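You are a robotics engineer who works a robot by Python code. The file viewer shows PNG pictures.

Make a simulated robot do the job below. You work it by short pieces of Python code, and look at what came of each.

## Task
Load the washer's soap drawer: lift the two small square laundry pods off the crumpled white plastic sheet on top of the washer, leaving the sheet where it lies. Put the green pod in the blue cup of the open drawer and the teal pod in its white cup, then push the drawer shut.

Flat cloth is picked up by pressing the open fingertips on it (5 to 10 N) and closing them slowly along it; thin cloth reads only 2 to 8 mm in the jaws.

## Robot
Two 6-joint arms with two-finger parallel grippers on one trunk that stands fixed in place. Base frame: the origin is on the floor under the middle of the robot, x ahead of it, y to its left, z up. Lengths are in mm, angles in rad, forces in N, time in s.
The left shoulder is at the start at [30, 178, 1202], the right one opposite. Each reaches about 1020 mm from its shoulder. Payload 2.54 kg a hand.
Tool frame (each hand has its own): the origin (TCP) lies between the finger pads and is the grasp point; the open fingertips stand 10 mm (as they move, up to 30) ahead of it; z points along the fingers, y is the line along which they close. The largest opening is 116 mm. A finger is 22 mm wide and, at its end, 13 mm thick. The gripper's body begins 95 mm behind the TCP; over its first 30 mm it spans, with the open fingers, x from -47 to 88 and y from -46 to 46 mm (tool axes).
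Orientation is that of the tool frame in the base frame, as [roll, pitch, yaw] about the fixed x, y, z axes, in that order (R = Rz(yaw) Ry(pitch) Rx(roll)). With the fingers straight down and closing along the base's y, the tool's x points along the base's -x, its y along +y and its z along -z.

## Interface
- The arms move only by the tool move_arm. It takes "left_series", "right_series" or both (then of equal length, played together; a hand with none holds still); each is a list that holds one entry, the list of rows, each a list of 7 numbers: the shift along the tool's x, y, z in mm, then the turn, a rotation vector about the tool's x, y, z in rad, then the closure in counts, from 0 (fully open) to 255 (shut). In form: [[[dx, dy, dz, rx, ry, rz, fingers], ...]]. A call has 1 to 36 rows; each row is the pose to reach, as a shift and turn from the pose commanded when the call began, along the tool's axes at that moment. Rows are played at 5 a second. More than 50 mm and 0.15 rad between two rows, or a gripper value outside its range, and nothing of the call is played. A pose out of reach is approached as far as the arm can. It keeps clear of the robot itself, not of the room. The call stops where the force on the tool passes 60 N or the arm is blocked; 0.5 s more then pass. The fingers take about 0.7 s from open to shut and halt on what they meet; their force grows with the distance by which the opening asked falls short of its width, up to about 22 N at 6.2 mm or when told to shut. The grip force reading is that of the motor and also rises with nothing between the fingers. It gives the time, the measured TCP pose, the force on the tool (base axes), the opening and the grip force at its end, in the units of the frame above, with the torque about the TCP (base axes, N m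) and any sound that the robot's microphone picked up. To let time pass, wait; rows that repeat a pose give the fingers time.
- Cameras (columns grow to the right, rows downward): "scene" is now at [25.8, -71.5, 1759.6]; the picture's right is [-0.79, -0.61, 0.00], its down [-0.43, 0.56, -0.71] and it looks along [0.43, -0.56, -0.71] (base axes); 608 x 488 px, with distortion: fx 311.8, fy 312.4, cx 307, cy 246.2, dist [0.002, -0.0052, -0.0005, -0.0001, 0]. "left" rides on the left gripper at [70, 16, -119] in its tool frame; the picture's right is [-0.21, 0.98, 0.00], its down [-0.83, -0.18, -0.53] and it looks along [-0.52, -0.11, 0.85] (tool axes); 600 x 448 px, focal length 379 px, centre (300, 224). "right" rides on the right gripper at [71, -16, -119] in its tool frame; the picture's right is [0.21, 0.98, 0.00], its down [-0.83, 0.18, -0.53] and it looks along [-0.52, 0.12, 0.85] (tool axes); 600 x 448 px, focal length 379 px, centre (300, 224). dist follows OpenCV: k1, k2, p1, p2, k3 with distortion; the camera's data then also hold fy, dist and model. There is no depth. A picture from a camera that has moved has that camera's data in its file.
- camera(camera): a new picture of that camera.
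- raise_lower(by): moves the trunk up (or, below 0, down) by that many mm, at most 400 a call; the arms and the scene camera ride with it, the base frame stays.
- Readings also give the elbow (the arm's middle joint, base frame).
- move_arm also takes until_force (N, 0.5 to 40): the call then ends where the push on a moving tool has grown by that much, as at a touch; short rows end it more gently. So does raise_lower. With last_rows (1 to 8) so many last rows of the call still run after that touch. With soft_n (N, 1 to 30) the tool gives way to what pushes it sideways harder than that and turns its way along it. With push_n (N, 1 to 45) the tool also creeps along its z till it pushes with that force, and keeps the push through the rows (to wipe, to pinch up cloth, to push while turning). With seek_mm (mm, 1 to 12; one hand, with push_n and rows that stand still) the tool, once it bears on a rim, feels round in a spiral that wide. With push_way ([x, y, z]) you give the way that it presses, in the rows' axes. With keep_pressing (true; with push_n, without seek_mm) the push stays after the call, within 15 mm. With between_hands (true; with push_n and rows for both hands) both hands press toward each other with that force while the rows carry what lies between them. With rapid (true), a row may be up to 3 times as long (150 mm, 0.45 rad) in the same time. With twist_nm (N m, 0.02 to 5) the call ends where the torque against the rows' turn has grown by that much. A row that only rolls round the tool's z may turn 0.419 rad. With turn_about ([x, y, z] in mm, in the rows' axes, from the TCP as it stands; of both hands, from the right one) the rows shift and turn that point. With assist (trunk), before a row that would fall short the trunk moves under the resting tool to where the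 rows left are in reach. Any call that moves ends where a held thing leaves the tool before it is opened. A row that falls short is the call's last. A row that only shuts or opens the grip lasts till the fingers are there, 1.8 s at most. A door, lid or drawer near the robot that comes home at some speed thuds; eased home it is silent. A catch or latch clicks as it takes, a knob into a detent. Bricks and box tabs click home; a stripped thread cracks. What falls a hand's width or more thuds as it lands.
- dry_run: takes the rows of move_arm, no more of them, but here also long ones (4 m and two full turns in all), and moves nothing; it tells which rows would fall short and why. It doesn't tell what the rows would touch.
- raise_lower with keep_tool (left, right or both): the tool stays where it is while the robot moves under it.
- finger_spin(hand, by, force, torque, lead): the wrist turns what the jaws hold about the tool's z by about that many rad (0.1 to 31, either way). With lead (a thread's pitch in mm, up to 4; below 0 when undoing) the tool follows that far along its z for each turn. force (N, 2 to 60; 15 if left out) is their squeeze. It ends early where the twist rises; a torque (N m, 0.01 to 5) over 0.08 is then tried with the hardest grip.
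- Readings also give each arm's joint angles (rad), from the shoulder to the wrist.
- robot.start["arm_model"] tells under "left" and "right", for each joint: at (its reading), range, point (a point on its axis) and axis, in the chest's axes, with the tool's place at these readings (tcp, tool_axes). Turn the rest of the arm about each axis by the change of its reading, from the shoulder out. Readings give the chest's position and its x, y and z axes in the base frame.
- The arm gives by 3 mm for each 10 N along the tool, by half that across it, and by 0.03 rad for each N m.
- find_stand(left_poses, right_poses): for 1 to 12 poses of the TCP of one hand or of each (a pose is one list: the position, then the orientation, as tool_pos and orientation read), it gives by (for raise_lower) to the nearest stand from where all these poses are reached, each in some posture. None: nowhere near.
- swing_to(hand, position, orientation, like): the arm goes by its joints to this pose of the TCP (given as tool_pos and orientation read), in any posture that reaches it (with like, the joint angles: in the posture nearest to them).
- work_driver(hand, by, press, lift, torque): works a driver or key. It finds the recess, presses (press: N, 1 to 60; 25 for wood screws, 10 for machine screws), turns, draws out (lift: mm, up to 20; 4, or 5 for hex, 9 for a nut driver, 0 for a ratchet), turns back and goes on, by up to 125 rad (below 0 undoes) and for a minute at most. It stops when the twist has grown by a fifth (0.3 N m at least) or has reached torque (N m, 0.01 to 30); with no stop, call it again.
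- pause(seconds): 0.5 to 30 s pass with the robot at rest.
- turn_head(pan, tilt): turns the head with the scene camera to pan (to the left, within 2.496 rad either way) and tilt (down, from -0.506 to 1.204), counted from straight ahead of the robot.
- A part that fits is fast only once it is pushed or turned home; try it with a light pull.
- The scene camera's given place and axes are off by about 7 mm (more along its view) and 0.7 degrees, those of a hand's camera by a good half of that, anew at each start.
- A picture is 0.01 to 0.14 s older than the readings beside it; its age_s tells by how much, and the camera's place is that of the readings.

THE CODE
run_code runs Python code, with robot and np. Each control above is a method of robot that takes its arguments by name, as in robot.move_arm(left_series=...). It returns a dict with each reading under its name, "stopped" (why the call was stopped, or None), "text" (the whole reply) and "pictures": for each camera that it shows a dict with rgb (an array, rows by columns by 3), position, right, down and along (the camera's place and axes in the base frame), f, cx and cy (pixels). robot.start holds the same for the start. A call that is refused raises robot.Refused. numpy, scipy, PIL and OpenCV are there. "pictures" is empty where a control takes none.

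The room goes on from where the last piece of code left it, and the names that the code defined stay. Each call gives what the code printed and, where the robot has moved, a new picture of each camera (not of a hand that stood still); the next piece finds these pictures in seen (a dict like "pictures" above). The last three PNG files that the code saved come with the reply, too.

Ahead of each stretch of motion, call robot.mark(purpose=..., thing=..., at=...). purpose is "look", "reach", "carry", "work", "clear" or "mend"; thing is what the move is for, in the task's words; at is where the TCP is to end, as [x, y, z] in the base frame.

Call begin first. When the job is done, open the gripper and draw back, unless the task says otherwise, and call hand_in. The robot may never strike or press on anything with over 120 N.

Request:
begin()

```text
The code runs in /workdir/runs/start0.
t: 0.0
left_tool_pos: [462.5, -63.3, 1354.8]
left_orientation: [3.14, 0.001, -3.141]
left_ft_force: [-0.2, -0.6, -0.1]
left_torque: [0.01, 0.0, -0.01]
left_width: 116.3
left_finger_force: 0.1
left_joint angles: [-0.508, 0.201, 0.0, 1.408, 0.0, 1.571, 0.508]
left_elbow: [90.6, 143.0, 1548.4]
right_tool_pos: [147.5, -532.3, 1386.7]
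right_orientation: [3.141, -0.001, 3.141]
right_ft_force: [-0.3, -0.2, 0.8]
right_torque: [0.02, -0.02, 0.01]
right_width: 116.1
right_finger_force: 0.1
right_joint angles: [1.251, -0.127, 0.0, 1.319, 0.0, 1.571, -1.251]
right_elbow: [17.3, -135.7, 1552.0]
trunk travel left (down, up): [-250.0, 290.0]
chest position: [2.1, -1.4, 1200.5]
chest axes: [[1.0, 0.0004, -0.0015], [-0.0004, 1.0, 0.0012], [0.0015, -0.0012, 1.0]]
head pan, tilt: [-0.918, 0.78]
at 0 s; pictures: scene, right, left
```

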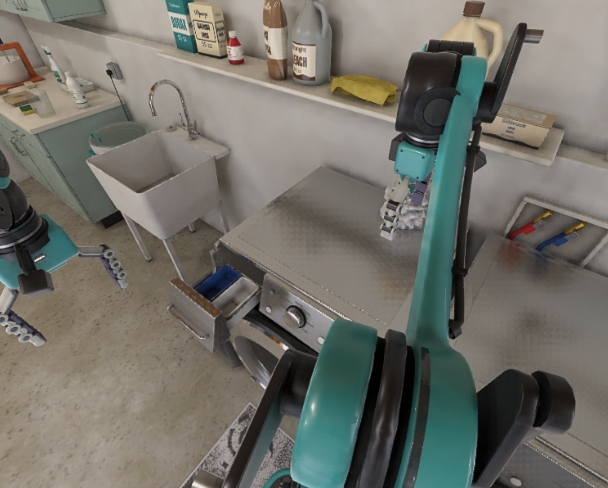

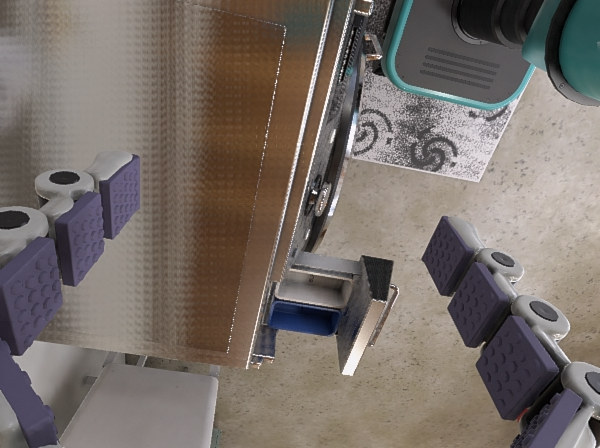

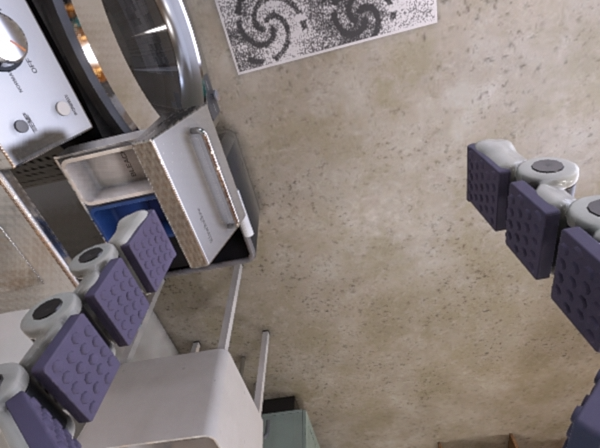

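```python
import numpy as np, cv2
from PIL import Image
print(robot.start.keys())
for k,v in robot.start.items():
    if k not in('pictures','text'): print(k,v)
for k,p in robot.start['pictures'].items():
    print(k,{a:b for a,b in p.items() if a!='rgb'})
def save(p,name,box=None,s=2):
    im=Image.fromarray(np.asarray(p['rgb']).astype(np.uint8))
    if box: im=im.crop(box)
    im=im.resize((int(im.width*s),int(im.height*s)),Image.BICUBIC); im.save(name)
P0=robot.start['pictures']
save(P0['scene'],'a.png',(150,130,480,400),4)
save(P0['right'],'b.png',None,2)
save(P0['left'],'c.png',None,2)
```

```text
dict_keys(['stopped', 'text', 't', 'left_tool_pos', 'left_orientation', 'left_ft_force', 'left_torque', 'left_width', 'left_finger_force', 'left_joint angles', 'left_elbow', 'right_tool_pos', 'right_orientation', 'right_ft_force', 'right_torque', 'right_width', 'right_finger_force', 'right_joint angles', 'right_elbow', 'trunk travel left (down, up)', 'chest position', 'chest axes', 'head pan, tilt', 'pictures', 'arm_model'])
stopped None
t 0.0
left_tool_pos [462.5, -63.3, 1354.8]
left_orientation [3.14, 0.001, -3.141]
left_ft_force [-0.2, -0.6, -0.1]
left_torque [0.01, 0.0, -0.01]
left_width 116.3
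left_finger_force 0.1
left_joint angles [-0.508, 0.201, 0.0, 1.408, 0.0, 1.571, 0.508]
left_elbow [90.6, 143.0, 1548.4]
right_tool_pos [147.5, -532.3, 1386.7]
right_orientation [3.141, -0.001, 3.141]
right_ft_force [-0.3, -0.2, 0.8]
right_torque [0.02, -0.02, 0.01]
right_width 116.1
right_finger_force 0.1
right_joint angles [1.251, -0.127, 0.0, 1.319, 0.0, 1.571, -1.251]
right_elbow [17.3, -135.7, 1552.0]
trunk travel left (down, up) [-250.0, 290.0]
chest position [2.1, -1.4, 1200.5]
chest axes [[1.0, 0.0004, -0.0015], [-0.0004, 1.0, 0.0012], [0.0015, -0.0012, 1.0]]
head pan, tilt [-0.918, 0.78]
arm_model {'left': {'at': [-0.50824, 0.20001, 0.0, 1.40761, -0.00017, 1.5701, 0.50876], 'range': [[-2.25147, 2.25147], [-0.90757, 1.46608], [0.0, 0.0], [0.48869, 2.9147], [-2.86234, 2.86234], [-2.00713, 2.00713], [-3.00197, 3.00197]], 'point': [[28.4, 179.4, -162.9], [28.2, 179.6, 0.8], [46.4, 169.5, 104.8], [89.0, 145.8, 347.5], [370.3, -10.8, 401.2], [457.6, -59.5, 401.3], [457.8, -59.6, 336.3]], 'axis': [[-0.0015, 0.0012, 1.0], [0.0, 0.0, 0.0], [0.0, 0.0, 0.0], [0.0, 0.0, 0.0], [-0.8736, 0.4867, -0.0019], [0.4867, 0.8736, -0.0002], [-0.0022, 0.0015, 1.0]], 'slides': [False, False, False, False, False, False, False], 'tcp': [458.2, -59.9, 156.3], 'tool_axes': [[-1.0, -0.0004, -0.0022], [-0.0004, 1.0, -0.0015], [0.0022, -0.0015, -1.0]]}, 'right': {'at': [1.25175, -0.12811, 0.0, 1.31912, 0.00035, 1.57027, -1.25158], 'range': [[-2.25147, 2.25147], [-0.90757, 1.46608], [0.0, 0.0], [0.48869, 2.9147], [-2.86234, 2.86234], [-2.00713, 2.00713], [-3.00197, 3.00197]], 'point': [[28.4, -176.8, -162.5], [28.2, -176.6, 1.3], [23.7, -163.6, 106.5], [13.5, -133.3, 351.9], [112.5, -433.4, 433.7], [143.8, -528.4, 433.9], [144.0, -528.5, 368.9]], 'axis': [[0.0015, -0.0012, -1.0], [0.0, 0.0, 0.0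], [0.0, 0.0, 0.0], [0.0, 0.0, 0.0], [0.3136, -0.9496, 0.0016], [0.9495, 0.3136, 0.0014], [0.002, -0.0017, -1.0]], 'slides': [False, False, False, False, False, False, False], 'tcp': [144.3, -528.8, 188.9], 'tool_axes': [[-1.0, 0.0002, -0.002], [0.0001, 1.0, -0.0017], [0.002, -0.0017, -1.0]]}}
scene {'position': array([  25.8,  -71.5, 1759.6]), 'right': array([-7.939e-01, -6.080e-01,  5.000e-04]), 'down': array([-0.4291,  0.5597, -0.7089]), 'along': array([ 0.4308, -0.563 , -0.7053]), 'f': 311.8, 'cx': 307.0, 'cy': 246.2, 'fy': 312.4, 'dist': array([ 0.002 , -0.0052, -0.0005, -0.0001,  0.    ]), 'model': 'radial', 'age_s': 0.023}
right {'position': array([  77.9, -547.9, 1506.5]), 'right': array([-2.141e-01,  9.767e-01, -3.000e-04]), 'down': array([0.8264, 0.1814, 0.533 ]), 'along': array([ 0.5207,  0.1138, -0.8461]), 'f': 378.8, 'cx': 300.0, 'cy': 224.0, 'age_s': 0.046}
left {'position': array([ 392.6,  -47. , 1474.7]), 'right': array([2.137e-01, 9.769e-01, 6.000e-04]), 'down': array([ 0.8266, -0.1811,  0.533 ]), 'along': array([ 0.5207, -0.1134, -0.8461]), 'f': 378.8, 'cx': 300.0, 'cy': 224.0, 'age_s': 0.048}
at 0 s; pictures: a.png, b.png, c.png
```

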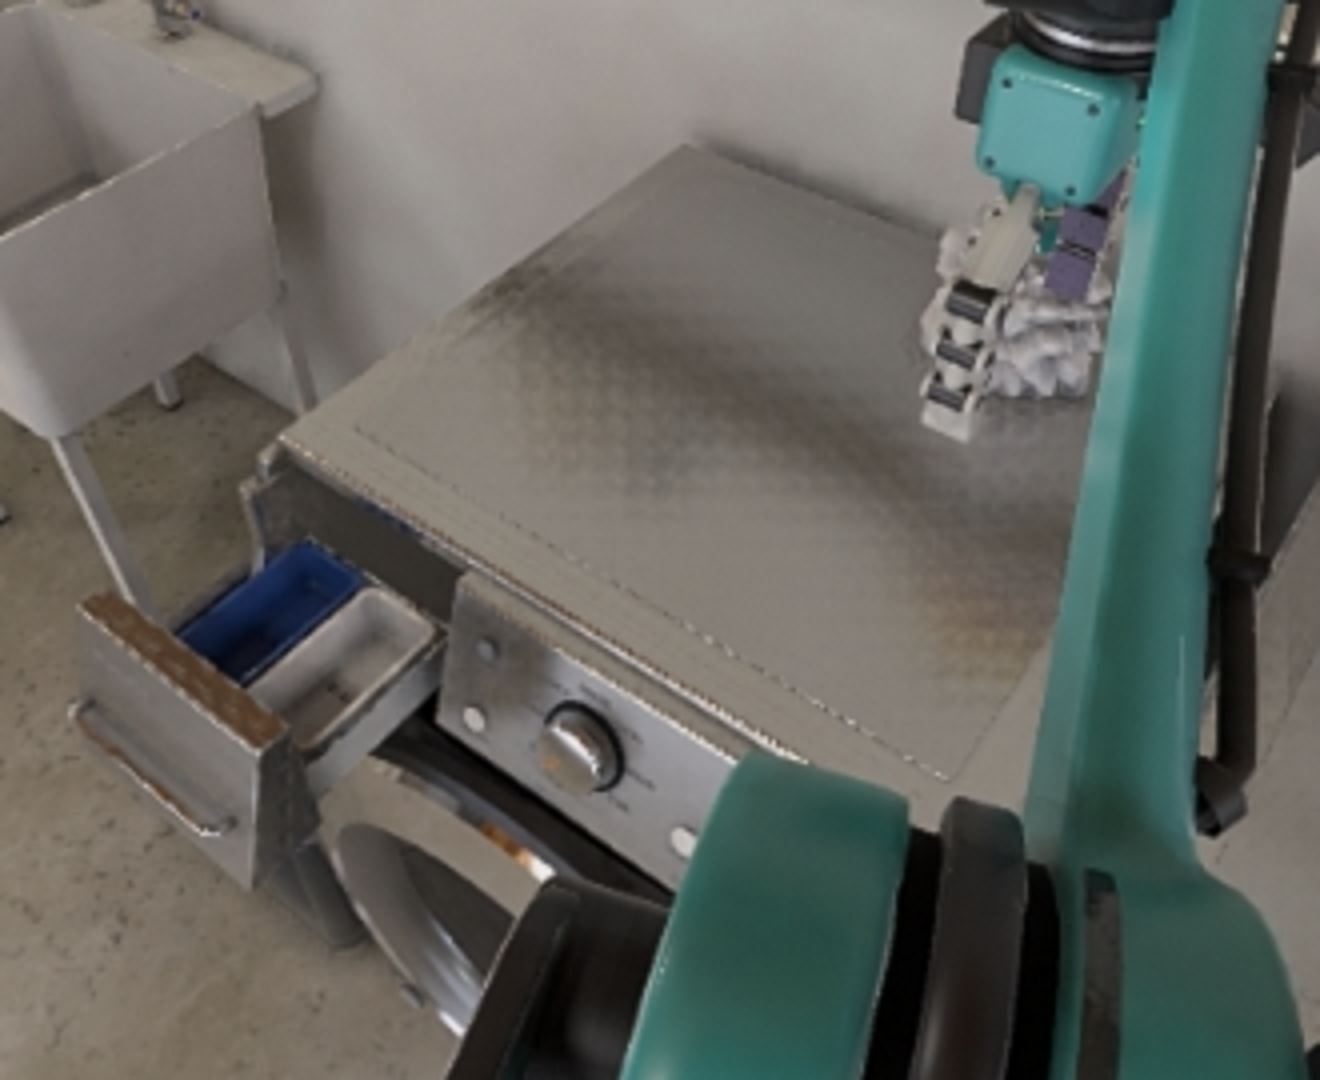

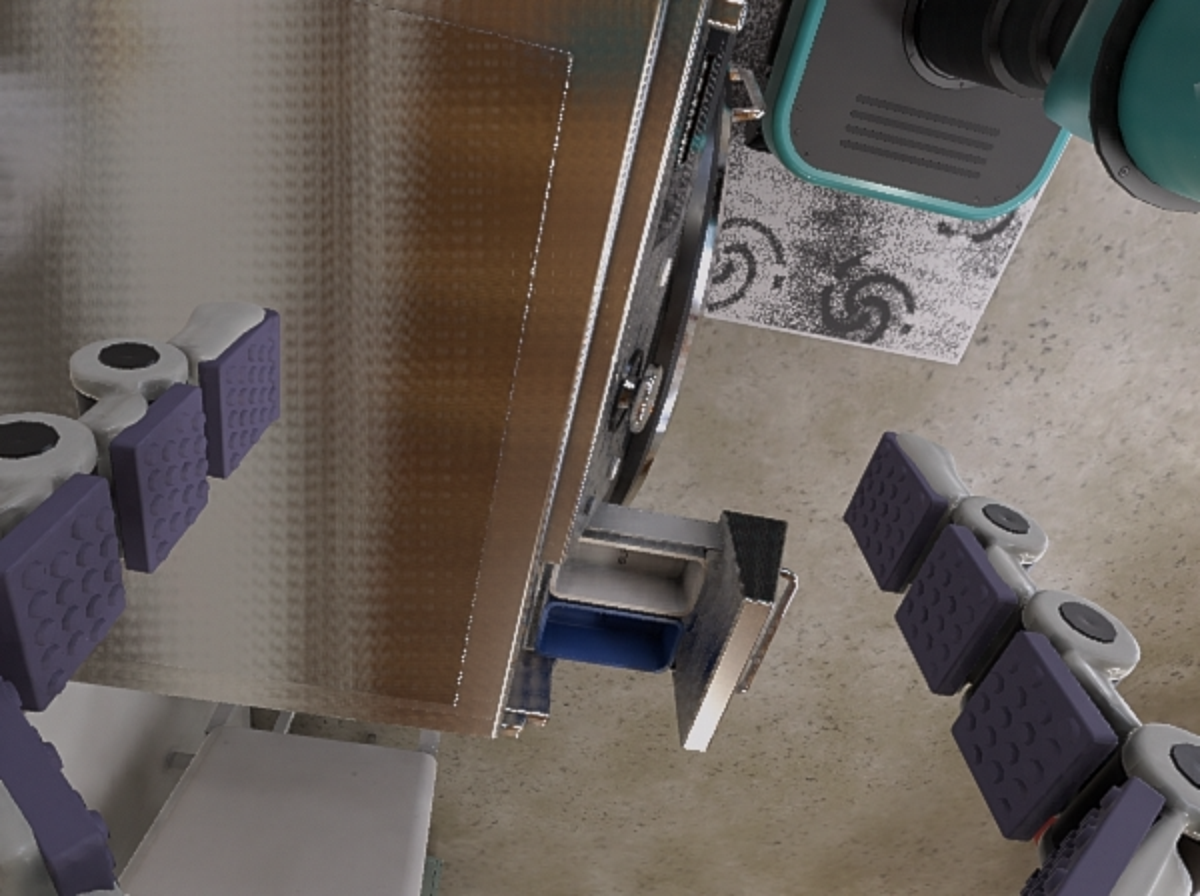

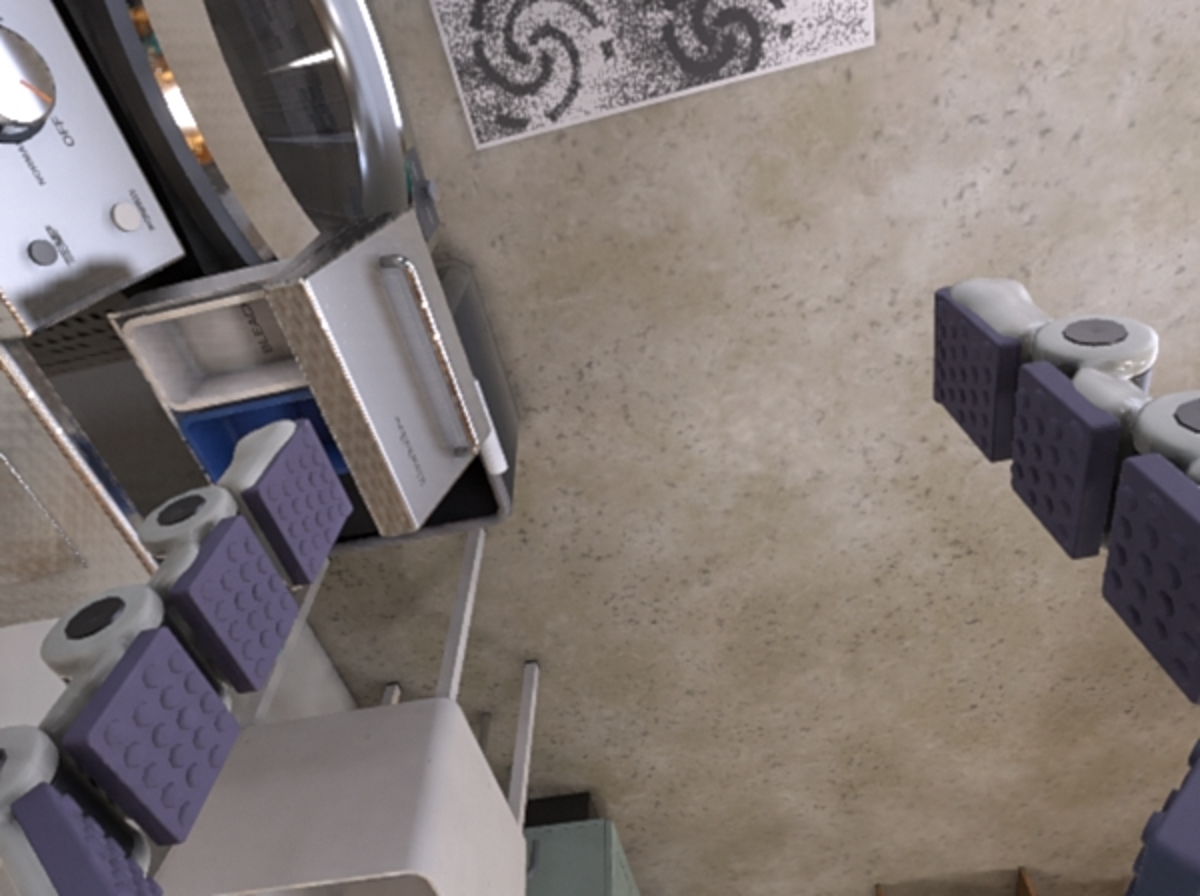

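```python
from scipy.spatial.transform import Rotation as Rot
np.set_printoptions(precision=1,suppress=True)
def ray(p,uv):
    u,v=uv
    fy=p.get('fy',p['f'])
    x=(u-p['cx'])/p['f']; y=(v-p['cy'])/fy
    if 'dist' in p:
        K=np.array([[p['f'],0,p['cx']],[0,fy,p['cy']],[0,0,1]])
        x,y=cv2.undistortPoints(np.array([[[u,v]]],float),K,np.array(p['dist']))[0,0]
    d=np.array(p['right'])*x+np.array(p['down'])*y+np.array(p['along'])
    return np.array(p['position'],float),d/np.linalg.norm(d)
def tri(obs):
    A=np.zeros((3,3));b=np.zeros(3);rs=[]
    for p,uv in obs:
        o,d=ray(p,uv);M=np.eye(3)-np.outer(d,d);A+=M;b+=M@o;rs.append((o,M))
    X=np.linalg.solve(A,b)
    return X,np.array([np.linalg.norm(M@(X-o)) for o,M in rs])
def onz(p,uv,z):
    o,d=ray(p,uv);return o+d*(z-o[2])/d[2]
def proj(p,X):
    q=np.array(X,float)-p['position'];z=q@p['along']
    return np.array([p['cx']+p['f']*(q@p['right'])/z,p['cy']+p.get('fy',p['f'])*(q@p['down'])/z])
S=lambda u,v:(P0['scene'],(150+u/4-.5,130+v/4-.5))
R_=lambda u,v:(P0['right'],(u/2-.5,v/2-.5))
L_=lambda u,v:(P0['left'],(u/2-.5,v/2-.5))
for n,o in dict(frontpx=[S(80,605),R_(706,751),L_(418,528)],backpx=[S(113,592),R_(685,748),L_(385,537)],
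  backmx=[S(292,725),R_(745,600),L_(270,287)],frontmx=[S(262,750),R_(772,603),L_(303,280)],
  frontmxbot=[S(252,888),R_(785,522),L_(412,208)],
  topcorner=[S(280,437),R_(495,736)],inner=[S(355,428),R_(455,706),L_(85,565)],inner2=[S(948,779),R_(571,54)],
  white_back_mx=[S(440,630),R_(570,545),L_(120,322)],
  white_back_px=[S(372,587),R_(550,595),L_(172,410)],
  blue_back_px=[S(305,540),R_(537,652)],
  handle_mx=[S(215,832),R_(792,573),L_(400,260)],handle_px=[S(74,710),R_(745,690),L_(474,452)],
  knob=[S(575,755),R_(645,400),L_(5,80)]
  ).items(): print(n,*tri(o))
for z in (1050,1080,1100,1120):
    print(z,onz(*S(1020,320),z),onz(*S(688,143),z))
```

```text
frontpx [ 741.5 -287.6  989.3] [12.4  3.7 13.6]
backpx [ 737.6 -313.   991.3] [11.   4.7 10.2]
backmx [ 524.6 -314.4  989.6] [12.   2.8 13.1]
frontmx [ 524.4 -288.6  990.2] [11.   1.3 11.6]
frontmxbot [ 525.  -243.3  853.8] [11.   3.6 14.3]
topcorner [ 747.8 -512.9 1008.7] [1.5 1.5]
inner [ 709.8 -558.4 1001.6] [6.9 4.6 9. ]
inner2 [ 123.8 -556.1 1020.2] [3.4 3.4]
white_back_mx [ 543.5 -476.   924.4] [10.2  6.6 13. ]
white_back_px [ 628.6 -482.1  912. ] [ 8.5  3.4 10.1]
blue_back_px [ 703.1 -482.9  930.6] [1.9 1.9]
handle_mx [ 545.1 -244.2  916.8] [10.2  1.  11.1]
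handle_px [ 716.8 -241.   922.8] [11.9  1.5 11.9]
knob [ 370.6 -446.1  935.6] [10.4  2.1 10.4]
1050 [  291.6 -1005.7  1050. ] [  712.7 -1072.9  1050. ]
1080 [ 280.4 -966.2 1080. ] [  683.7 -1030.6  1080. ]
1100 [ 272.9 -939.9 1100. ] [  664.3 -1002.4  1100. ]
1120 [ 265.4 -913.6 1120. ] [ 645.  -974.2 1120. ]
at 0 s; pictures: none, as the robot has not moved
```

```python
save(P0['scene'],'a.png',(360,160,490,270),9)
for uv in [(920,330),(945,235),(1000,395),(1090,395),(1110,300),(1030,330)]:
    print(uv,onz(*S(*uv),1010),onz(*S(*uv),1035))
for uv in [(688,143),(280,437),(940,232)]: print(uv,onz(*S(*uv),1010))
for uv in [(487,237),(466,275),(608,282)]: print(uv,onz(P0['scene'],uv,1010))
def Rm(rpy): return Rot.from_euler('xyz',rpy).as_matrix()
def rpy(R): return Rot.from_matrix(R).as_euler('xyz')
def toolR(az,tilt,roll=0):
    # fingers lean by tilt toward azimuth az; roll about the tool's z (0: camera on the robot's side)
    R=Rot.from_euler('z',az).as_matrix()@Rot.from_euler('y',-tilt).as_matrix()@np.diag([-1.,1,-1])
    return R@Rot.from_euler('z',roll).as_matrix()
print(toolR(-np.pi/2,0.5).round(2)*10)
for y in(-850,-900,-950,-1000,-1050,-1100):
  for tilt in (0,.3,.5,.7,.9):
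    pos=[280,y,1035]; az=np.arctan2(y+178,250)
    try:
        r=robot.find_stand(right_poses=[pos+list(rpy(toolR(az,tilt)))])
        print(y,tilt,r['text'][:150].replace('\n',' | '))
    except Exception as e: print(y,tilt,e)
```

```text
(920, 330) [ 376.  -985.9 1010. ] [ 364.3 -955.4 1035. ]
(945, 235) [  430.7 -1143.2  1010. ] [  417.2 -1107.5  1035. ]
(1000, 395) [ 273.9 -946.4 1010. ] [ 265.6 -917.2 1035. ]
(1090, 395) [ 209.3 -995.8 1010. ] [ 203.2 -965.  1035. ]
(1110, 300) [  249.9 -1141.6  1010. ] [  242.4 -1105.9  1035. ]
(1030, 330) [  292.4 -1050.   1010. ] [  283.5 -1017.3  1035. ]
(688, 143) [  751.5 -1129.4  1010. ]
(280, 437) [ 748.4 -513.2 1010. ]
(940, 232) [  437.4 -1145.   1010. ]
(487, 237) [    9.4 -1090.8  1010. ]
(466, 275) [  12.5 -870.6 1010. ]
(608, 282) [ -343.5 -1107.5  1010. ]
[[-0.  10.   0. ]
 [ 8.8  0.  -4.8]
 [-4.8  0.  -8.8]]
-850 0 by: 0.0
-850 0.3 by: 0.0
-850 0.5 by: 0.0
-850 0.7 by: 0.0
-850 0.9 by: 0.0
-900 0 by: None
-900 0.3 by: 0.0
-900 0.5 by: 0.0
-900 0.7 by: 0.0
-900 0.9 by: 0.0
-950 0 by: None
-950 0.3 by: 100.0
-950 0.5 by: 0.0
-950 0.7 by: 0.0
-950 0.9 by: 0.0
-1000 0 by: None
-1000 0.3 by: None
-1000 0.5 by: None
-1000 0.7 by: 0.0
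-1000 0.9 by: 0.0
-1050 0 by: None
-1050 0.3 by: None
-1050 0.5 by: None
-1050 0.7 by: None
-1050 0.9 by: 0.0
-1100 0 by: None
-1100 0.3 by: None
-1100 0.5 by: None
-1100 0.7 by: None
-1100 0.9 by: None
at 0 s; pictures: scene, a.png
```

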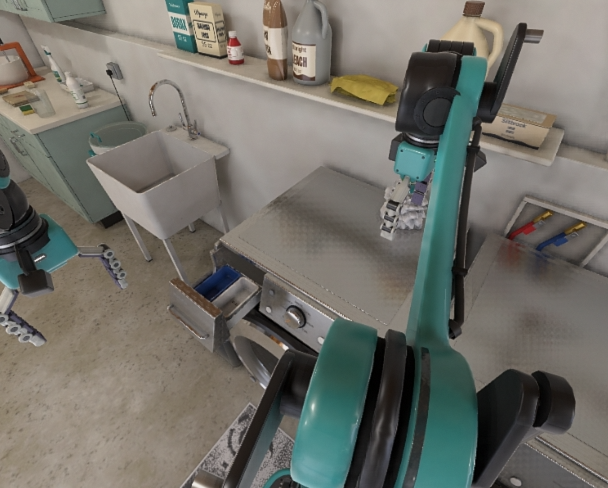

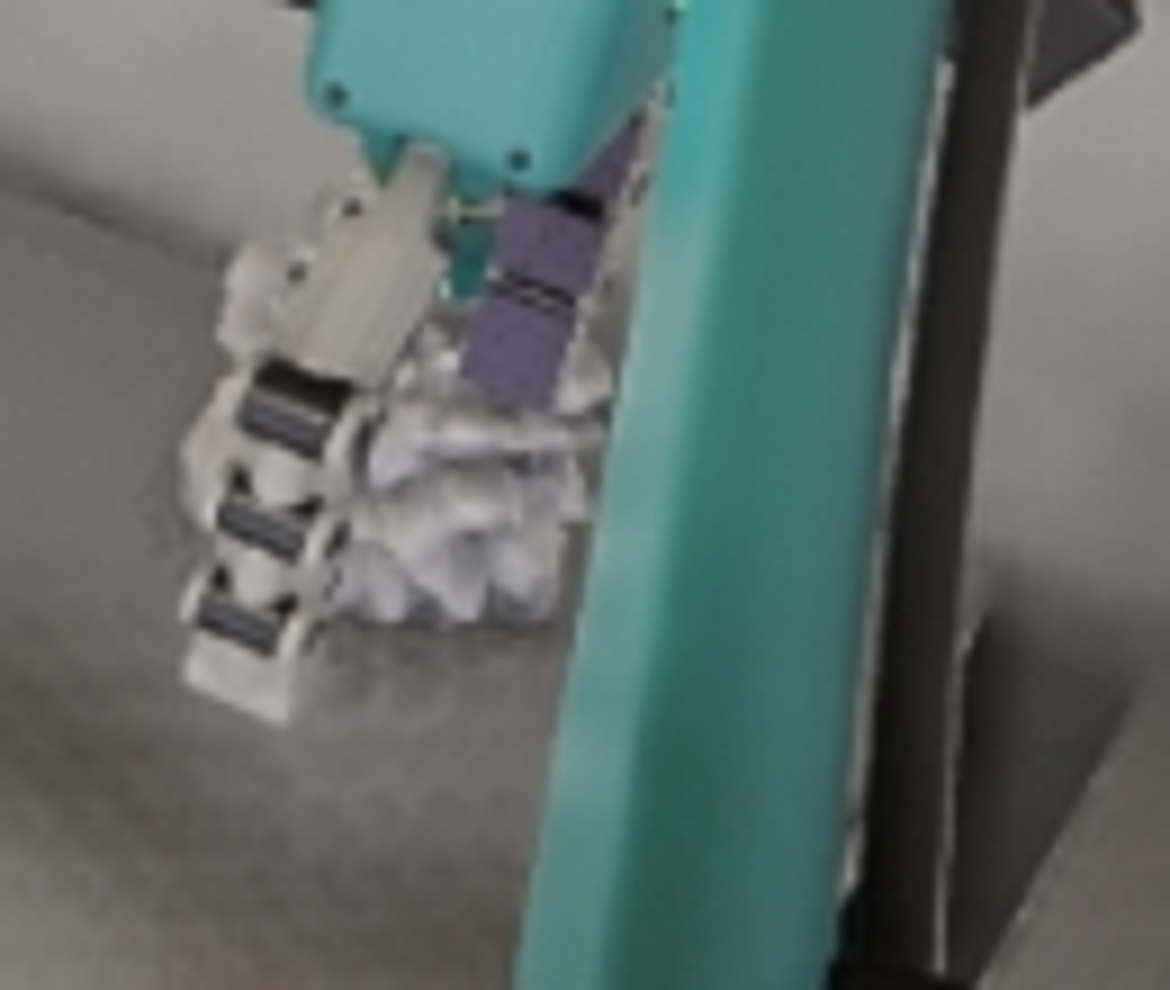

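```python
from scipy.spatial.transform import Slerp
from scipy.interpolate import CubicSpline, PchipInterpolator
from scipy.spatial.transform import RotationSpline
state={'last':robot.start}
def pose(h='right'):
    r=state['last'];return np.array(r[h+'_tool_pos'],float),Rm(r[h+'_orientation'])
def cnt(w): return float(np.clip(255*(1-w/116.),0,255))
def path(wps,g0,h='right',v=38,w=0.12,nmin=3,ease=True):
    """wps: (pos,R,grip) in the base frame -> smooth rows from the present pose"""
    p0,R0=pose(h)
    Ps=[p0]+[np.array(x[0],float) for x in wps];Rs=[R0]+[x[1] for x in wps];G=[g0]+[x[2] for x in wps]
    t=[0]
    for i in range(1,len(Ps)):
        t.append(t[-1]+max(np.linalg.norm(Ps[i]-Ps[i-1])/v,Rot.from_matrix(Rs[i-1].T@Rs[i]).magnitude()/w,1e-3))
    t=np.array(t);pf=PchipInterpolator(t,np.array(Ps));sl=Slerp(t,Rot.from_matrix(np.array(Rs)))
    n=max(nmin,int(np.ceil(t[-1]))+(2 if ease else 0))
    while True:
        sp=np.ones(n)
        if ease and n>=5: sp[0]=.4;sp[1]=.8;sp[-2]=.7;sp[-1]=.3
        ts=np.minimum(np.cumsum(sp)/sp.sum()*t[-1],t[-1])
        PP=pf(ts);RR=sl(ts)
        dp=np.linalg.norm(np.diff(np.vstack([p0,PP]),axis=0),axis=1).max()
        al=Rot.concatenate([Rot.from_matrix(R0[None]),RR]);dr=(al[:-1].inv()*al[1:]).magnitude().max()
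        if dp<48.5 and dr<.146: break
        n+=1
    rows=[list(map(float,R0.T@(PP[i]-p0)))+list(map(float,Rot.from_matrix(R0.T@RR[i].as_matrix()).as_rotvec()))+[float(np.interp(ts[i],t,G))] for i in range(n)]
    return rows
def rep(r,h='right'):
    print('stopped',r['stopped'],'t',r.get('t'))
    for k in ('tool_pos','orientation','ft_force','torque','width','finger_force','joint angles'): print(' ',k,r.get(h+'_'+k))
    for l in r['text'].split('\n'):
        if any(s in l.lower() for s in('sound','short','click','thud','heard','chest pos')): print('  >>',l)
def go(rows,h='right',**k):
    r=robot.move_arm(**{h+'_series':[rows]},**k);state['last']=r;rep(r,h);return r
def ik(p,R,zs=1202):
    w=np.array(p)-245*R[:,2];d=w[:2]-np.array([30.5,-178.2]);az=np.arctan2(d[1],d[0]);r=np.linalg.norm(d)
    M=Rot.from_euler('z',-az).as_matrix()@R;z=M[:,2]
    q6=np.arccos(z[0]);q5=np.arctan2(z[1],-z[2])
    B=Rot.from_euler('y',-np.pi/2).as_matrix()@np.diag([-1.,1,-1])
    N=(Rot.from_euler('x',q5).as_matrix()@Rot.from_euler('y',q6).as_matrix()@B).T@M
    return dict(r=round(r),wz=round(w[2]),q1=round(-az,2),q5=round(q5,2),q6=round(q6,2),q7=round(np.arctan2(N[1,0],N[0,0]),2))
print(ik(*pose()))
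# the shelf, taking the wall at y=-1190
for uv in [(564,130),(550,165),(157,53)]:
    o,d=ray(P0['scene'],uv);print(uv,o+d*(-1190-o[1])/d[1],onz(P0['scene'],uv,1350))
T=([225,-780,1225],toolR(-1.25,0.35),0)
rows=path([T],0);print(len(rows),ik(T[0],T[1]))
d=robot.dry_run(right_series=[rows]);print(d['text'])
```

```text
{'r': 373, 'wz': 1632, 'q1': np.float64(1.25), 'q5': np.float64(-0.0), 'q6': np.float64(1.57), 'q7': np.float64(-1.25)}
(564, 130) [  -31.3 -1190.   1372.2] [  -34.6 -1254.   1350. ]
(550, 165) [  -47.1 -1190.   1267.2] [  -34.8 -1001.8  1350. ]
(157, 53) [ 1981.4 -1190.   1274.6] [ 1677.3 -1016.1  1350. ]
13 {'r': 548, 'wz': 1455, 'q1': np.float64(1.26), 'q5': np.float64(0.0), 'q6': np.float64(1.22), 'q7': np.float64(-0.01)}
every row is in reach
at 0 s; pictures: scene
```

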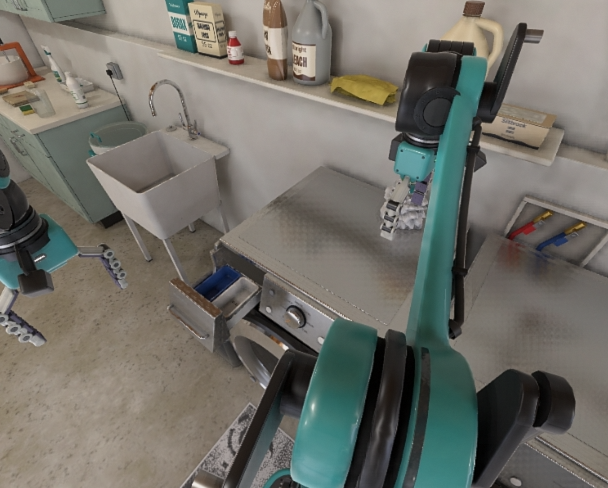

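```python
robot.mark(purpose='reach',thing='green pod on the white plastic sheet',at=T[0])
r=go(rows)
V1=r['pictures'];print(V1.keys())
save(V1['right'],'a.png',None,2)
```

```text
stopped None t 4.0
  tool_pos [224.6, -778.6, 1227.4]
  orientation [-3.141, 0.354, 1.89]
  ft_force [-0.1, 0.4, -0.1]
  torque [0.01, 0.0, 0.03]
  width 116.1
  finger_force 0.1
  joint angles [1.26, 0.358, 0.0, 1.796, 0.003, 1.215, -0.01]
  >> chest position: [2.3, -2.1, 1200.6]
dict_keys([])
Traceback (most recent call last):
  File "code5", line 4, in <module>
    save(V1['right'],'a.png',None,2)
         ~~^^^^^^^^^
KeyError: 'right'
at 4 s; pictures: scene, right
```

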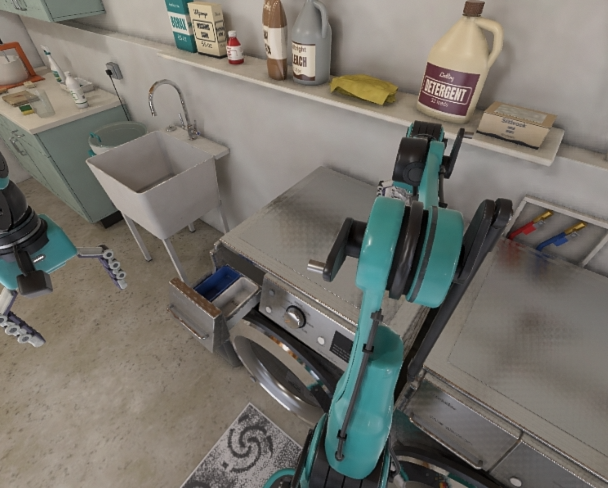

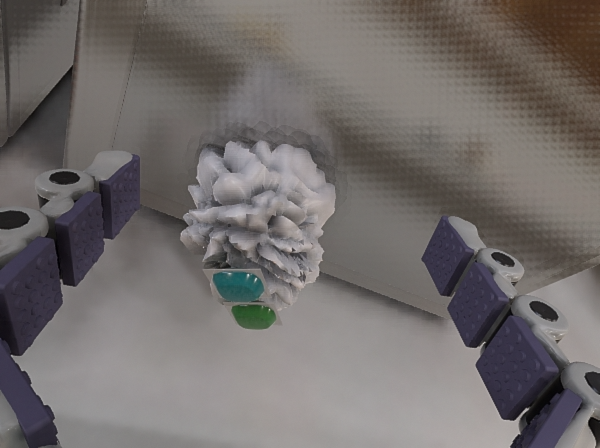

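```python
V1=dict(seen)
p=V1['right'];print({a:b for a,b in p.items() if a!='rgb'})
im=Image.fromarray(p['rgb']).crop((160,120,360,350)).resize((1000,1150),Image.BICUBIC);im.save('a.png')
im=Image.fromarray(p['rgb']).crop((190,250,300,345)).resize((1100,950),Image.BICUBIC);im.save('b.png')
for n,uv in dict(teal=(238,286),green=(254,315)).items():
    o,d=ray(p,uv)
    for z in (1060,1080,1100,1120,1140,1160):
        X=onz(p,uv,z);print(n,X,(proj(P0['scene'],X)-[360,160]+.5)*9)
for uv in [(200,150),(260,143),(325,170),(335,200),(185,220)]: print(uv,onz(p,uv,1015))
for uv in [(143,207),(440,316),(65,165),(80,10)]: print('edge',uv,onz(p,uv,1010))
```

```text
{'position': array([ 175.9, -680.4, 1315.1]), 'right': array([ 0.9,  0.5, -0.1]), 'down': array([ 0.4, -0.5,  0.8]), 'along': array([ 0.4, -0.7, -0.6]), 'f': 378.8, 'cx': 300.0, 'cy': 224.0, 'age_s': 0.022}
teal [  323.2 -1152.4  1060. ] [487.3 239.4]
teal [  311.7 -1115.4  1080. ] [488.1 248.4]
teal [  300.1 -1078.4  1100. ] [488.9 258. ]
teal [  288.6 -1041.4  1120. ] [489.8 268.3]
teal [  277.  -1004.4  1140. ] [490.8 279.4]
teal [ 265.5 -967.4 1160. ] [491.8 291.4]
green [  383.  -1228.2  1060. ] [433.8 120.5]
green [  366.8 -1185.3  1080. ] [436.9 134.4]
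green [  350.5 -1142.3  1100. ] [440.3 149.3]
green [  334.3 -1099.4  1120. ] [444.  165.4]
green [  318.  -1056.4  1140. ] [448.  182.9]
green [  301.8 -1013.5  1160. ] [452.2 201.8]
(200, 150) [ 198.6 -978.5 1015. ]
(260, 143) [ 248.4 -934.  1015. ]
(325, 170) [ 324.2 -928.5 1015. ]
(335, 200) [ 360.5 -962.8 1015. ]
(185, 220) [  220.4 -1109.2  1015. ]
edge (143, 207) [  166.2 -1122.   1010. ]
edge (440, 316) [  693.1 -1118.7  1010. ]
edge (65, 165) [   70.6 -1096.8  1010. ]
edge (80, 10) [  70.5 -895.3 1010. ]
at 4 s; pictures: a.png, b.png
```

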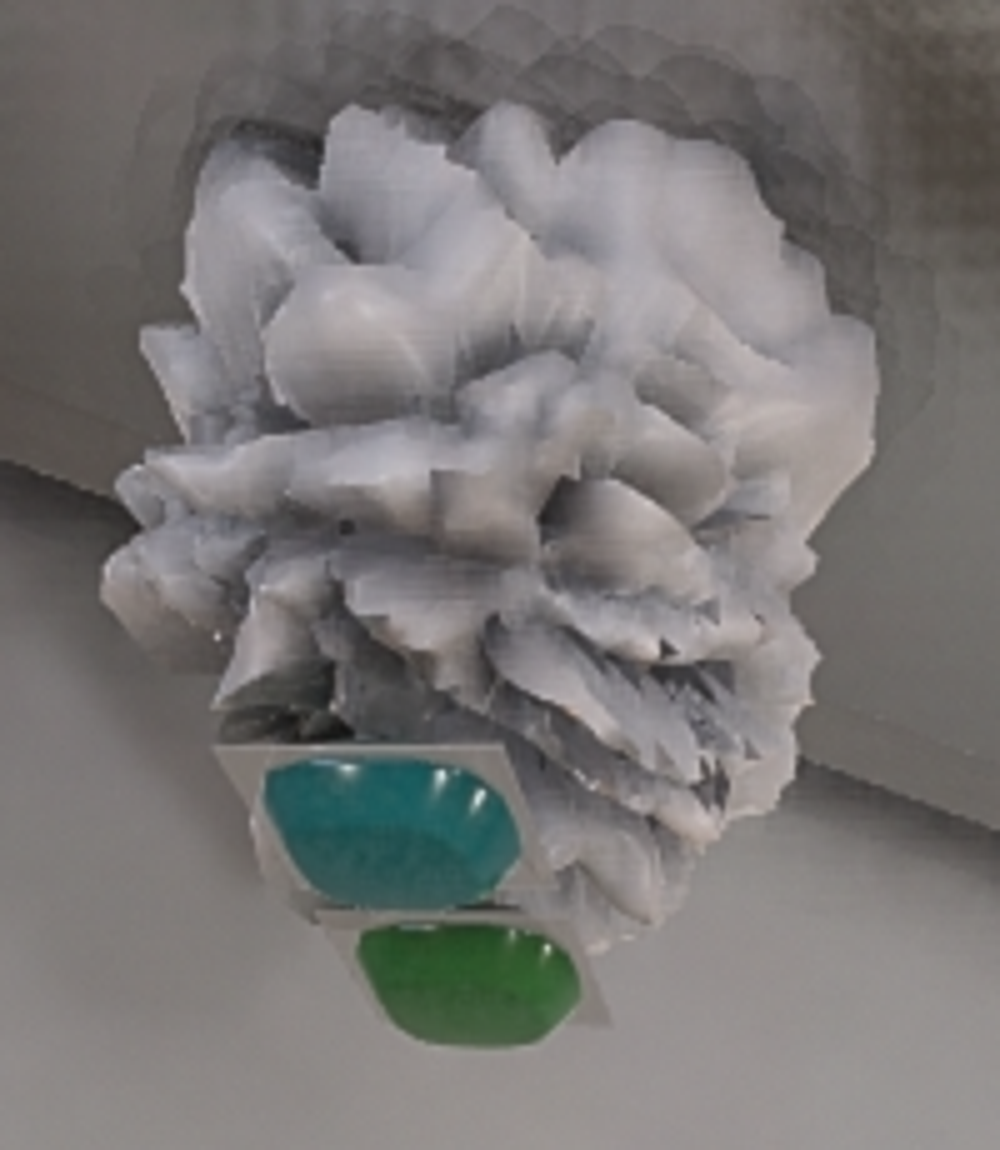

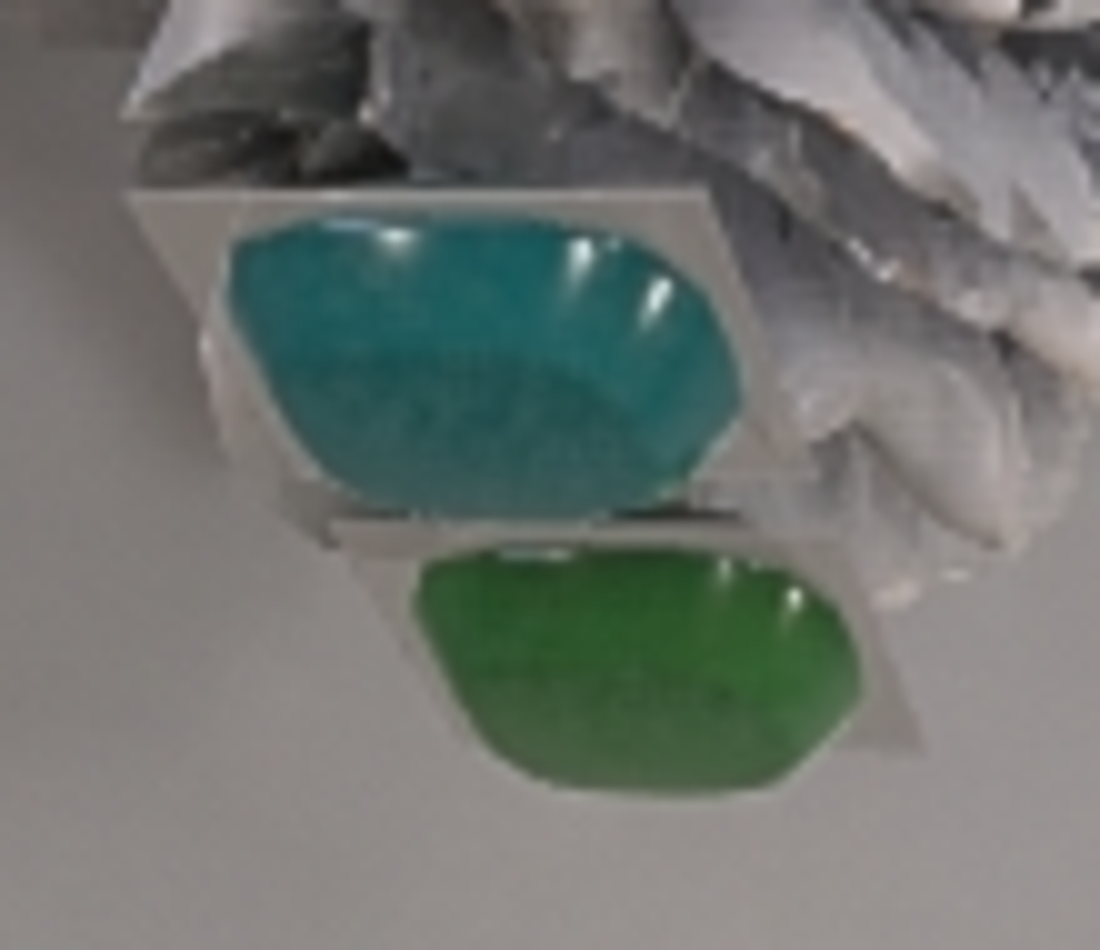

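```python
np.set_printoptions(precision=2,suppress=True)
p=V1['right']
Z=lambda u,v:(190+u/10-.5,250+v/10-.5)
tc=[Z(128,190),Z(708,187),Z(817,474),Z(295,482)]
gc=[Z(333,522),Z(838,530),Z(928,754)]
for z in (1110,1125,1140,1155):
    for n,c in (('teal',tc),('green',gc)):
        X=np.array([onz(p,uv,z) for uv in c]);d=np.diff(X,axis=0)
        print(z,n,(X[0]+X[2])/2,np.linalg.norm(d,axis=1),np.degrees(np.arctan2(d[:,1],d[:,0])))
im=Image.fromarray(p['rgb']).crop((190,250,300,345)).resize((1100,950),Image.LANCZOS)
a=np.asarray(im).astype(float);a=np.clip((a-95)*3.5,0,255).astype(np.uint8);Image.fromarray(a).save('a.png')
save(V1['scene'],'b.png',(350,140,470,240),9)
```

```text
1110 teal [  292.27 -1053.77  1110.  ] [64.62 65.03 66.07] [  37.69  -53.21 -139.69]
1110 green [  340.68 -1117.59  1110.  ] [64.14 66.83] [ 36.84 -52.62]
1125 teal [  283.76 -1026.47  1125.  ] [59.9  60.28 61.24] [  37.69  -53.21 -139.69]
1125 green [  328.63 -1085.62  1125.  ] [59.45 61.94] [ 36.84 -52.62]
1140 teal [ 275.25 -999.16 1140.  ] [55.17 55.52 56.4 ] [  37.69  -53.21 -139.69]
1140 green [  316.58 -1053.64  1140.  ] [54.76 57.05] [ 36.84 -52.62]
1155 teal [ 266.74 -971.85 1155.  ] [50.45 50.76 51.57] [  37.69  -53.21 -139.69]
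1155 green [  304.53 -1021.67  1155.  ] [50.07 52.17] [ 36.84 -52.62]
at 4 s; pictures: a.png, b.png
```

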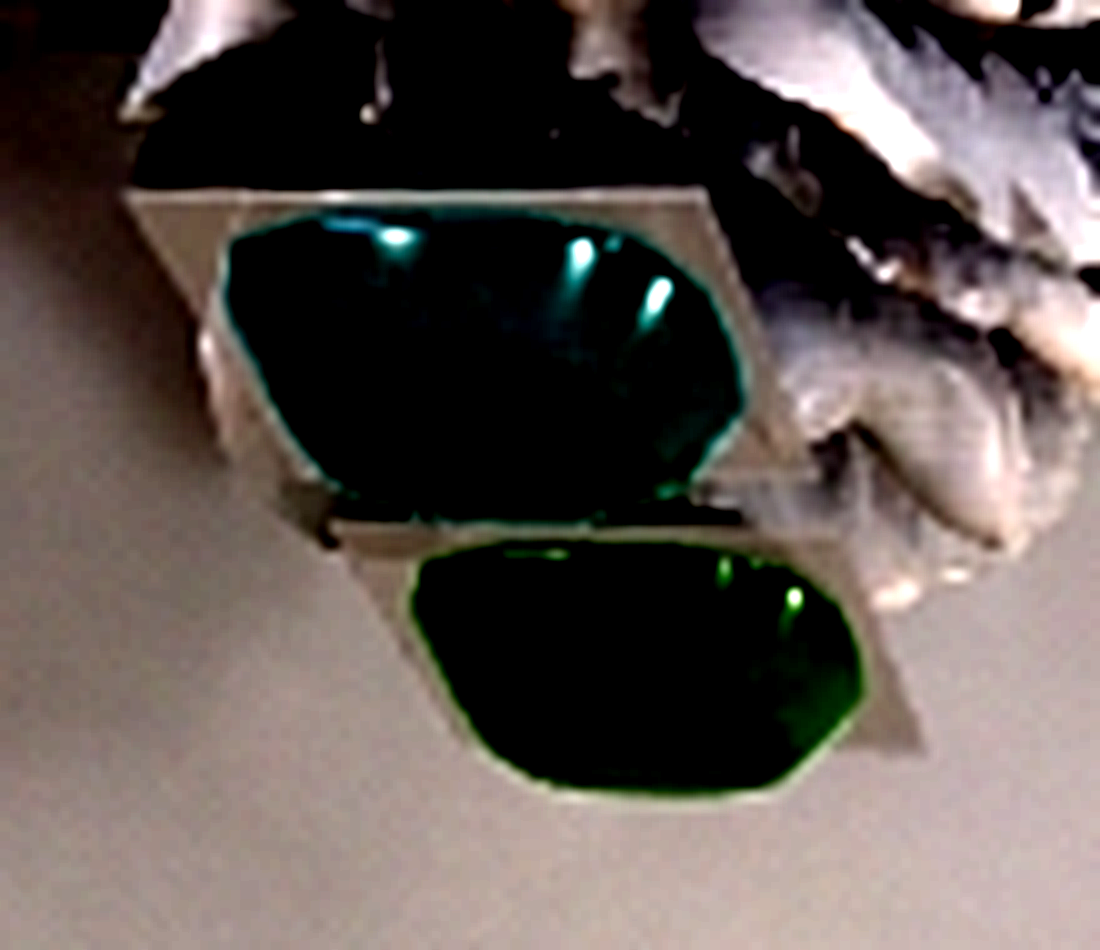

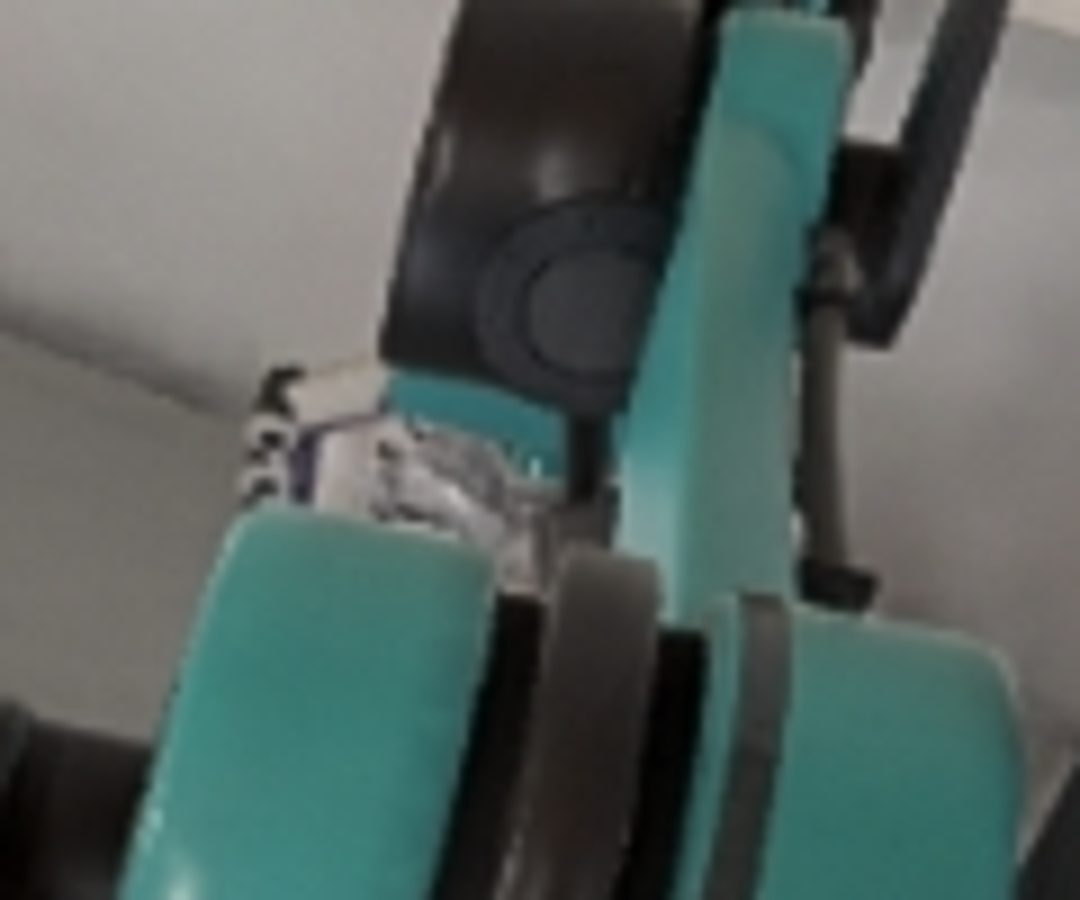

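```python
for uv in [(205,357),(250,388),(295,420)]: print('wall foot',onz(*S(*uv),0))
for uv in [(300,590),(350,705)]: print('wall foot L',onz(*L_(*uv),0))
for yw in(-1130,-1160,-1190):
    o,d=ray(V1['scene'],(564,129));X=o+d*(yw-o[1])/d[1];print('shelf',X,onz(V1['scene'],(551,161),X[2]))
def tool_cam(p,pos,R):
    return dict(position=R.T@(p['position']-pos),right=R.T@p['right'],down=R.T@p['down'],along=R.T@p['along'],f=p['f'],cx=p['cx'],cy=p['cy'])
TC=tool_cam(V1['right'],*pose());print(TC)
def ony(p,uv,y):
    o,d=ray(p,uv);return o+d*(y-o[1])/d[1]
for uv,y in [((139.5,155),-58),((139,206),-58),((110,238),-58),((108,180),-58),((444,216),58),((421,259),58),((446,296),58),((473,252),58)]: print(uv,ony(TC,uv,y))
AZ=np.radians(-53)
for G in ([328.6,-1085.6,1130],[316.6,-1053.6,1145],[304.5,-1021.7,1160]):
  for t in (.6,.7,.8,.9,1.0,1.1,1.2):
    R=toolR(AZ,t);pp=np.array(G)-12*R[:,2]
    s=robot.find_stand(right_poses=[list(pp)+list(rpy(R))])['text']
    print(G,t,ik(pp,R),s)
```

```text
wall foot [ 2047.07 -1179.43     0.  ]
wall foot [ 1888.85 -1171.44    -0.  ]
wall foot [ 1736.49 -1161.77     0.  ]
wall foot L [ 1556.42 -1103.44     0.  ]
wall foot L [ 2006.81 -1149.94     0.  ]
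shelf [  -27.2  -1130.    1394.79] [ -27.09 -920.65 1394.79]
shelf [  -28.71 -1160.    1384.43] [ -28.6  -944.71 1384.43]
shelf [  -30.22 -1190.    1374.08] [ -30.11 -968.77 1374.08]
{'position': array([  71.39,  -15.49, -119.87]), 'right': array([0.22, 0.98, 0.  ]), 'down': array([-0.83,  0.18, -0.53]), 'along': array([-0.52,  0.12,  0.85]), 'f': 378.8, 'cx': 300.0, 'cy': 224.0}
(139.5, 155) [ 12.06 -58.     0.81]
(139, 206) [ -7.77 -58.     0.03]
(110, 238) [ -4.97 -58.   -24.52]
(108, 180) [ 14.61 -58.   -23.73]
(444, 216) [ 7.05 58.   10.64]
(421, 259) [-16.22  58.    11.91]
(446, 296) [-11.78  58.   -15.99]
(473, 252) [  9.45  58.   -16.78]
[328.6, -1085.6, 1130] 0.6 {'r': 819, 'wz': 1342, 'q1': np.float64(1.31), 'q5': np.float64(0.25), 'q6': np.float64(1.02), 'q7': np.float64(-0.46)} by: None
[328.6, -1085.6, 1130] 0.7 {'r': 800, 'wz': 1327, 'q1': np.float64(1.32), 'q5': np.float64(0.31), 'q6': np.float64(0.93), 'q7': np.float64(-0.5)} by: None
[328.6, -1085.6, 1130] 0.8 {'r': 783, 'wz': 1309, 'q1': np.float64(1.33), 'q5': np.float64(0.38), 'q6': np.float64(0.85), 'q7': np.float64(-0.55)} by: None
[328.6, -1085.6, 1130] 0.9 {'r': 767, 'wz': 1290, 'q1': np.float64(1.34), 'q5': np.float64(0.47), 'q6': np.float64(0.77), 'q7': np.float64(-0.61)} by: None
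[328.6, -1085.6, 1130] 1.0 {'r': 754, 'wz': 1269, 'q1': np.float64(1.35), 'q5': np.float64(0.57), 'q6': np.float64(0.7), 'q7': np.float64(-0.69)} by: None
[328.6, -1085.6, 1130] 1.1 {'r': 742, 'wz': 1247, 'q1': np.float64(1.35), 'q5': np.float64(0.68), 'q6': np.float64(0.63), 'q7': np.float64(-0.79)} by: None
[328.6, -1085.6, 1130] 1.2 {'r': 732, 'wz': 1223, 'q1': np.float64(1.36), 'q5': np.float64(0.82), 'q6': np.float64(0.56), 'q7': np.float64(-0.91)} by: 0.0
[316.6, -1053.6, 1145] 0.6 {'r': 785, 'wz': 1357, 'q1': np.float64(1.31), 'q5': np.float64(0.25), 'q6': np.float64(1.02), 'q7': np.float64(-0.46)} by: None
[316.6, -1053.6, 1145] 0.7 {'r': 766, 'wz': 1342, 'q1': np.float64(1.32), 'q5': np.float64(0.32), 'q6': np.float64(0.94), 'q7': np.float64(-0.5)} by: None
[316.6, -1053.6, 1145] 0.8 {'r': 749, 'wz': 1324, 'q1': np.float64(1.33), 'q5': np.float64(0.39), 'q6': np.float64(0.85), 'q7': np.float64(-0.56)} by: None
[316.6, -1053.6, 1145] 0.9 {'r': 733, 'wz': 1305, 'q1': np.float64(1.34), 'q5': np.float64(0.47), 'q6': np.float64(0.77), 'q7': np.float64(-0.62)} by: 100.0
[316.6, -1053.6, 1145] 1.0 {'r': 720, 'wz': 1284, 'q1': np.float64(1.35), 'q5': np.float64(0.57), 'q6': np.float64(0.7), 'q7': np.float64(-0.7)} by: 0.0
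[316.6, -1053.6, 1145] 1.1 {'r': 708, 'wz': 1262, 'q1': np.float64(1.36), 'q5': np.float64(0.69), 'q6': np.float64(0.63), 'q7': np.float64(-0.8)} by: 0.0
[316.6, -1053.6, 1145] 1.2 {'r': 699, 'wz': 1238, 'q1': np.float64(1.37), 'q5': np.float64(0.83), 'q6': np.float64(0.57), 'q7': np.float64(-0.92)} by: 0.0
[304.5, -1021.7, 1160] 0.6 {'r': 751, 'wz': 1372, 'q1': np.float64(1.32), 'q5': np.float64(0.26), 'q6': np.float64(1.02), 'q7': np.float64(-0.47)} by: None
[304.5, -1021.7, 1160] 0.7 {'r': 732, 'wz': 1357, 'q1': np.float64(1.33), 'q5': np.float64(0.32), 'q6': np.float64(0.94), 'q7': np.float64(-0.51)} by: 100.0
[304.5, -1021.7, 1160] 0.8 {'r': 715, 'wz': 1339, 'q1': np.float64(1.34), 'q5': np.float64(0.39), 'q6': np.float64(0.85), 'q7': np.float64(-0.56)} by: 100.0
[304.5, -1021.7, 1160] 0.9 {'r': 700, 'wz': 1320, 'q1': np.float64(1.35), 'q5': np.float64(0.48), 'q6': np.float64(0.78), 'q7': np.float64(-0.63)} by: 100.0
[304.5, -1021.7, 1160] 1.0 {'r': 686, 'wz': 1299, 'q1': np.float64(1.36), 'q5': np.float64(0.58), 'q6': np.float64(0.7), 'q7': np.float64(-0.71)} by: 100.0
[304.5, -1021.7, 1160] 1.1 {'r': 674, 'wz': 1277, 'q1': np.float64(1.37), 'q5': np.float64(0.7), 'q6': np.float64(0.63), 'q7': np.float64(-0.81)} by: 0.0
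[304.5, -1021.7, 1160] 1.2 {'r': 665, 'wz': 1253, 'q1': np.float64(1.37), 'q5': np.float64(0.84), 'q6': np.float64(0.57), 'q7': np.float64(-0.93)} by: 0.0
at 4 s; pictures: scene
```

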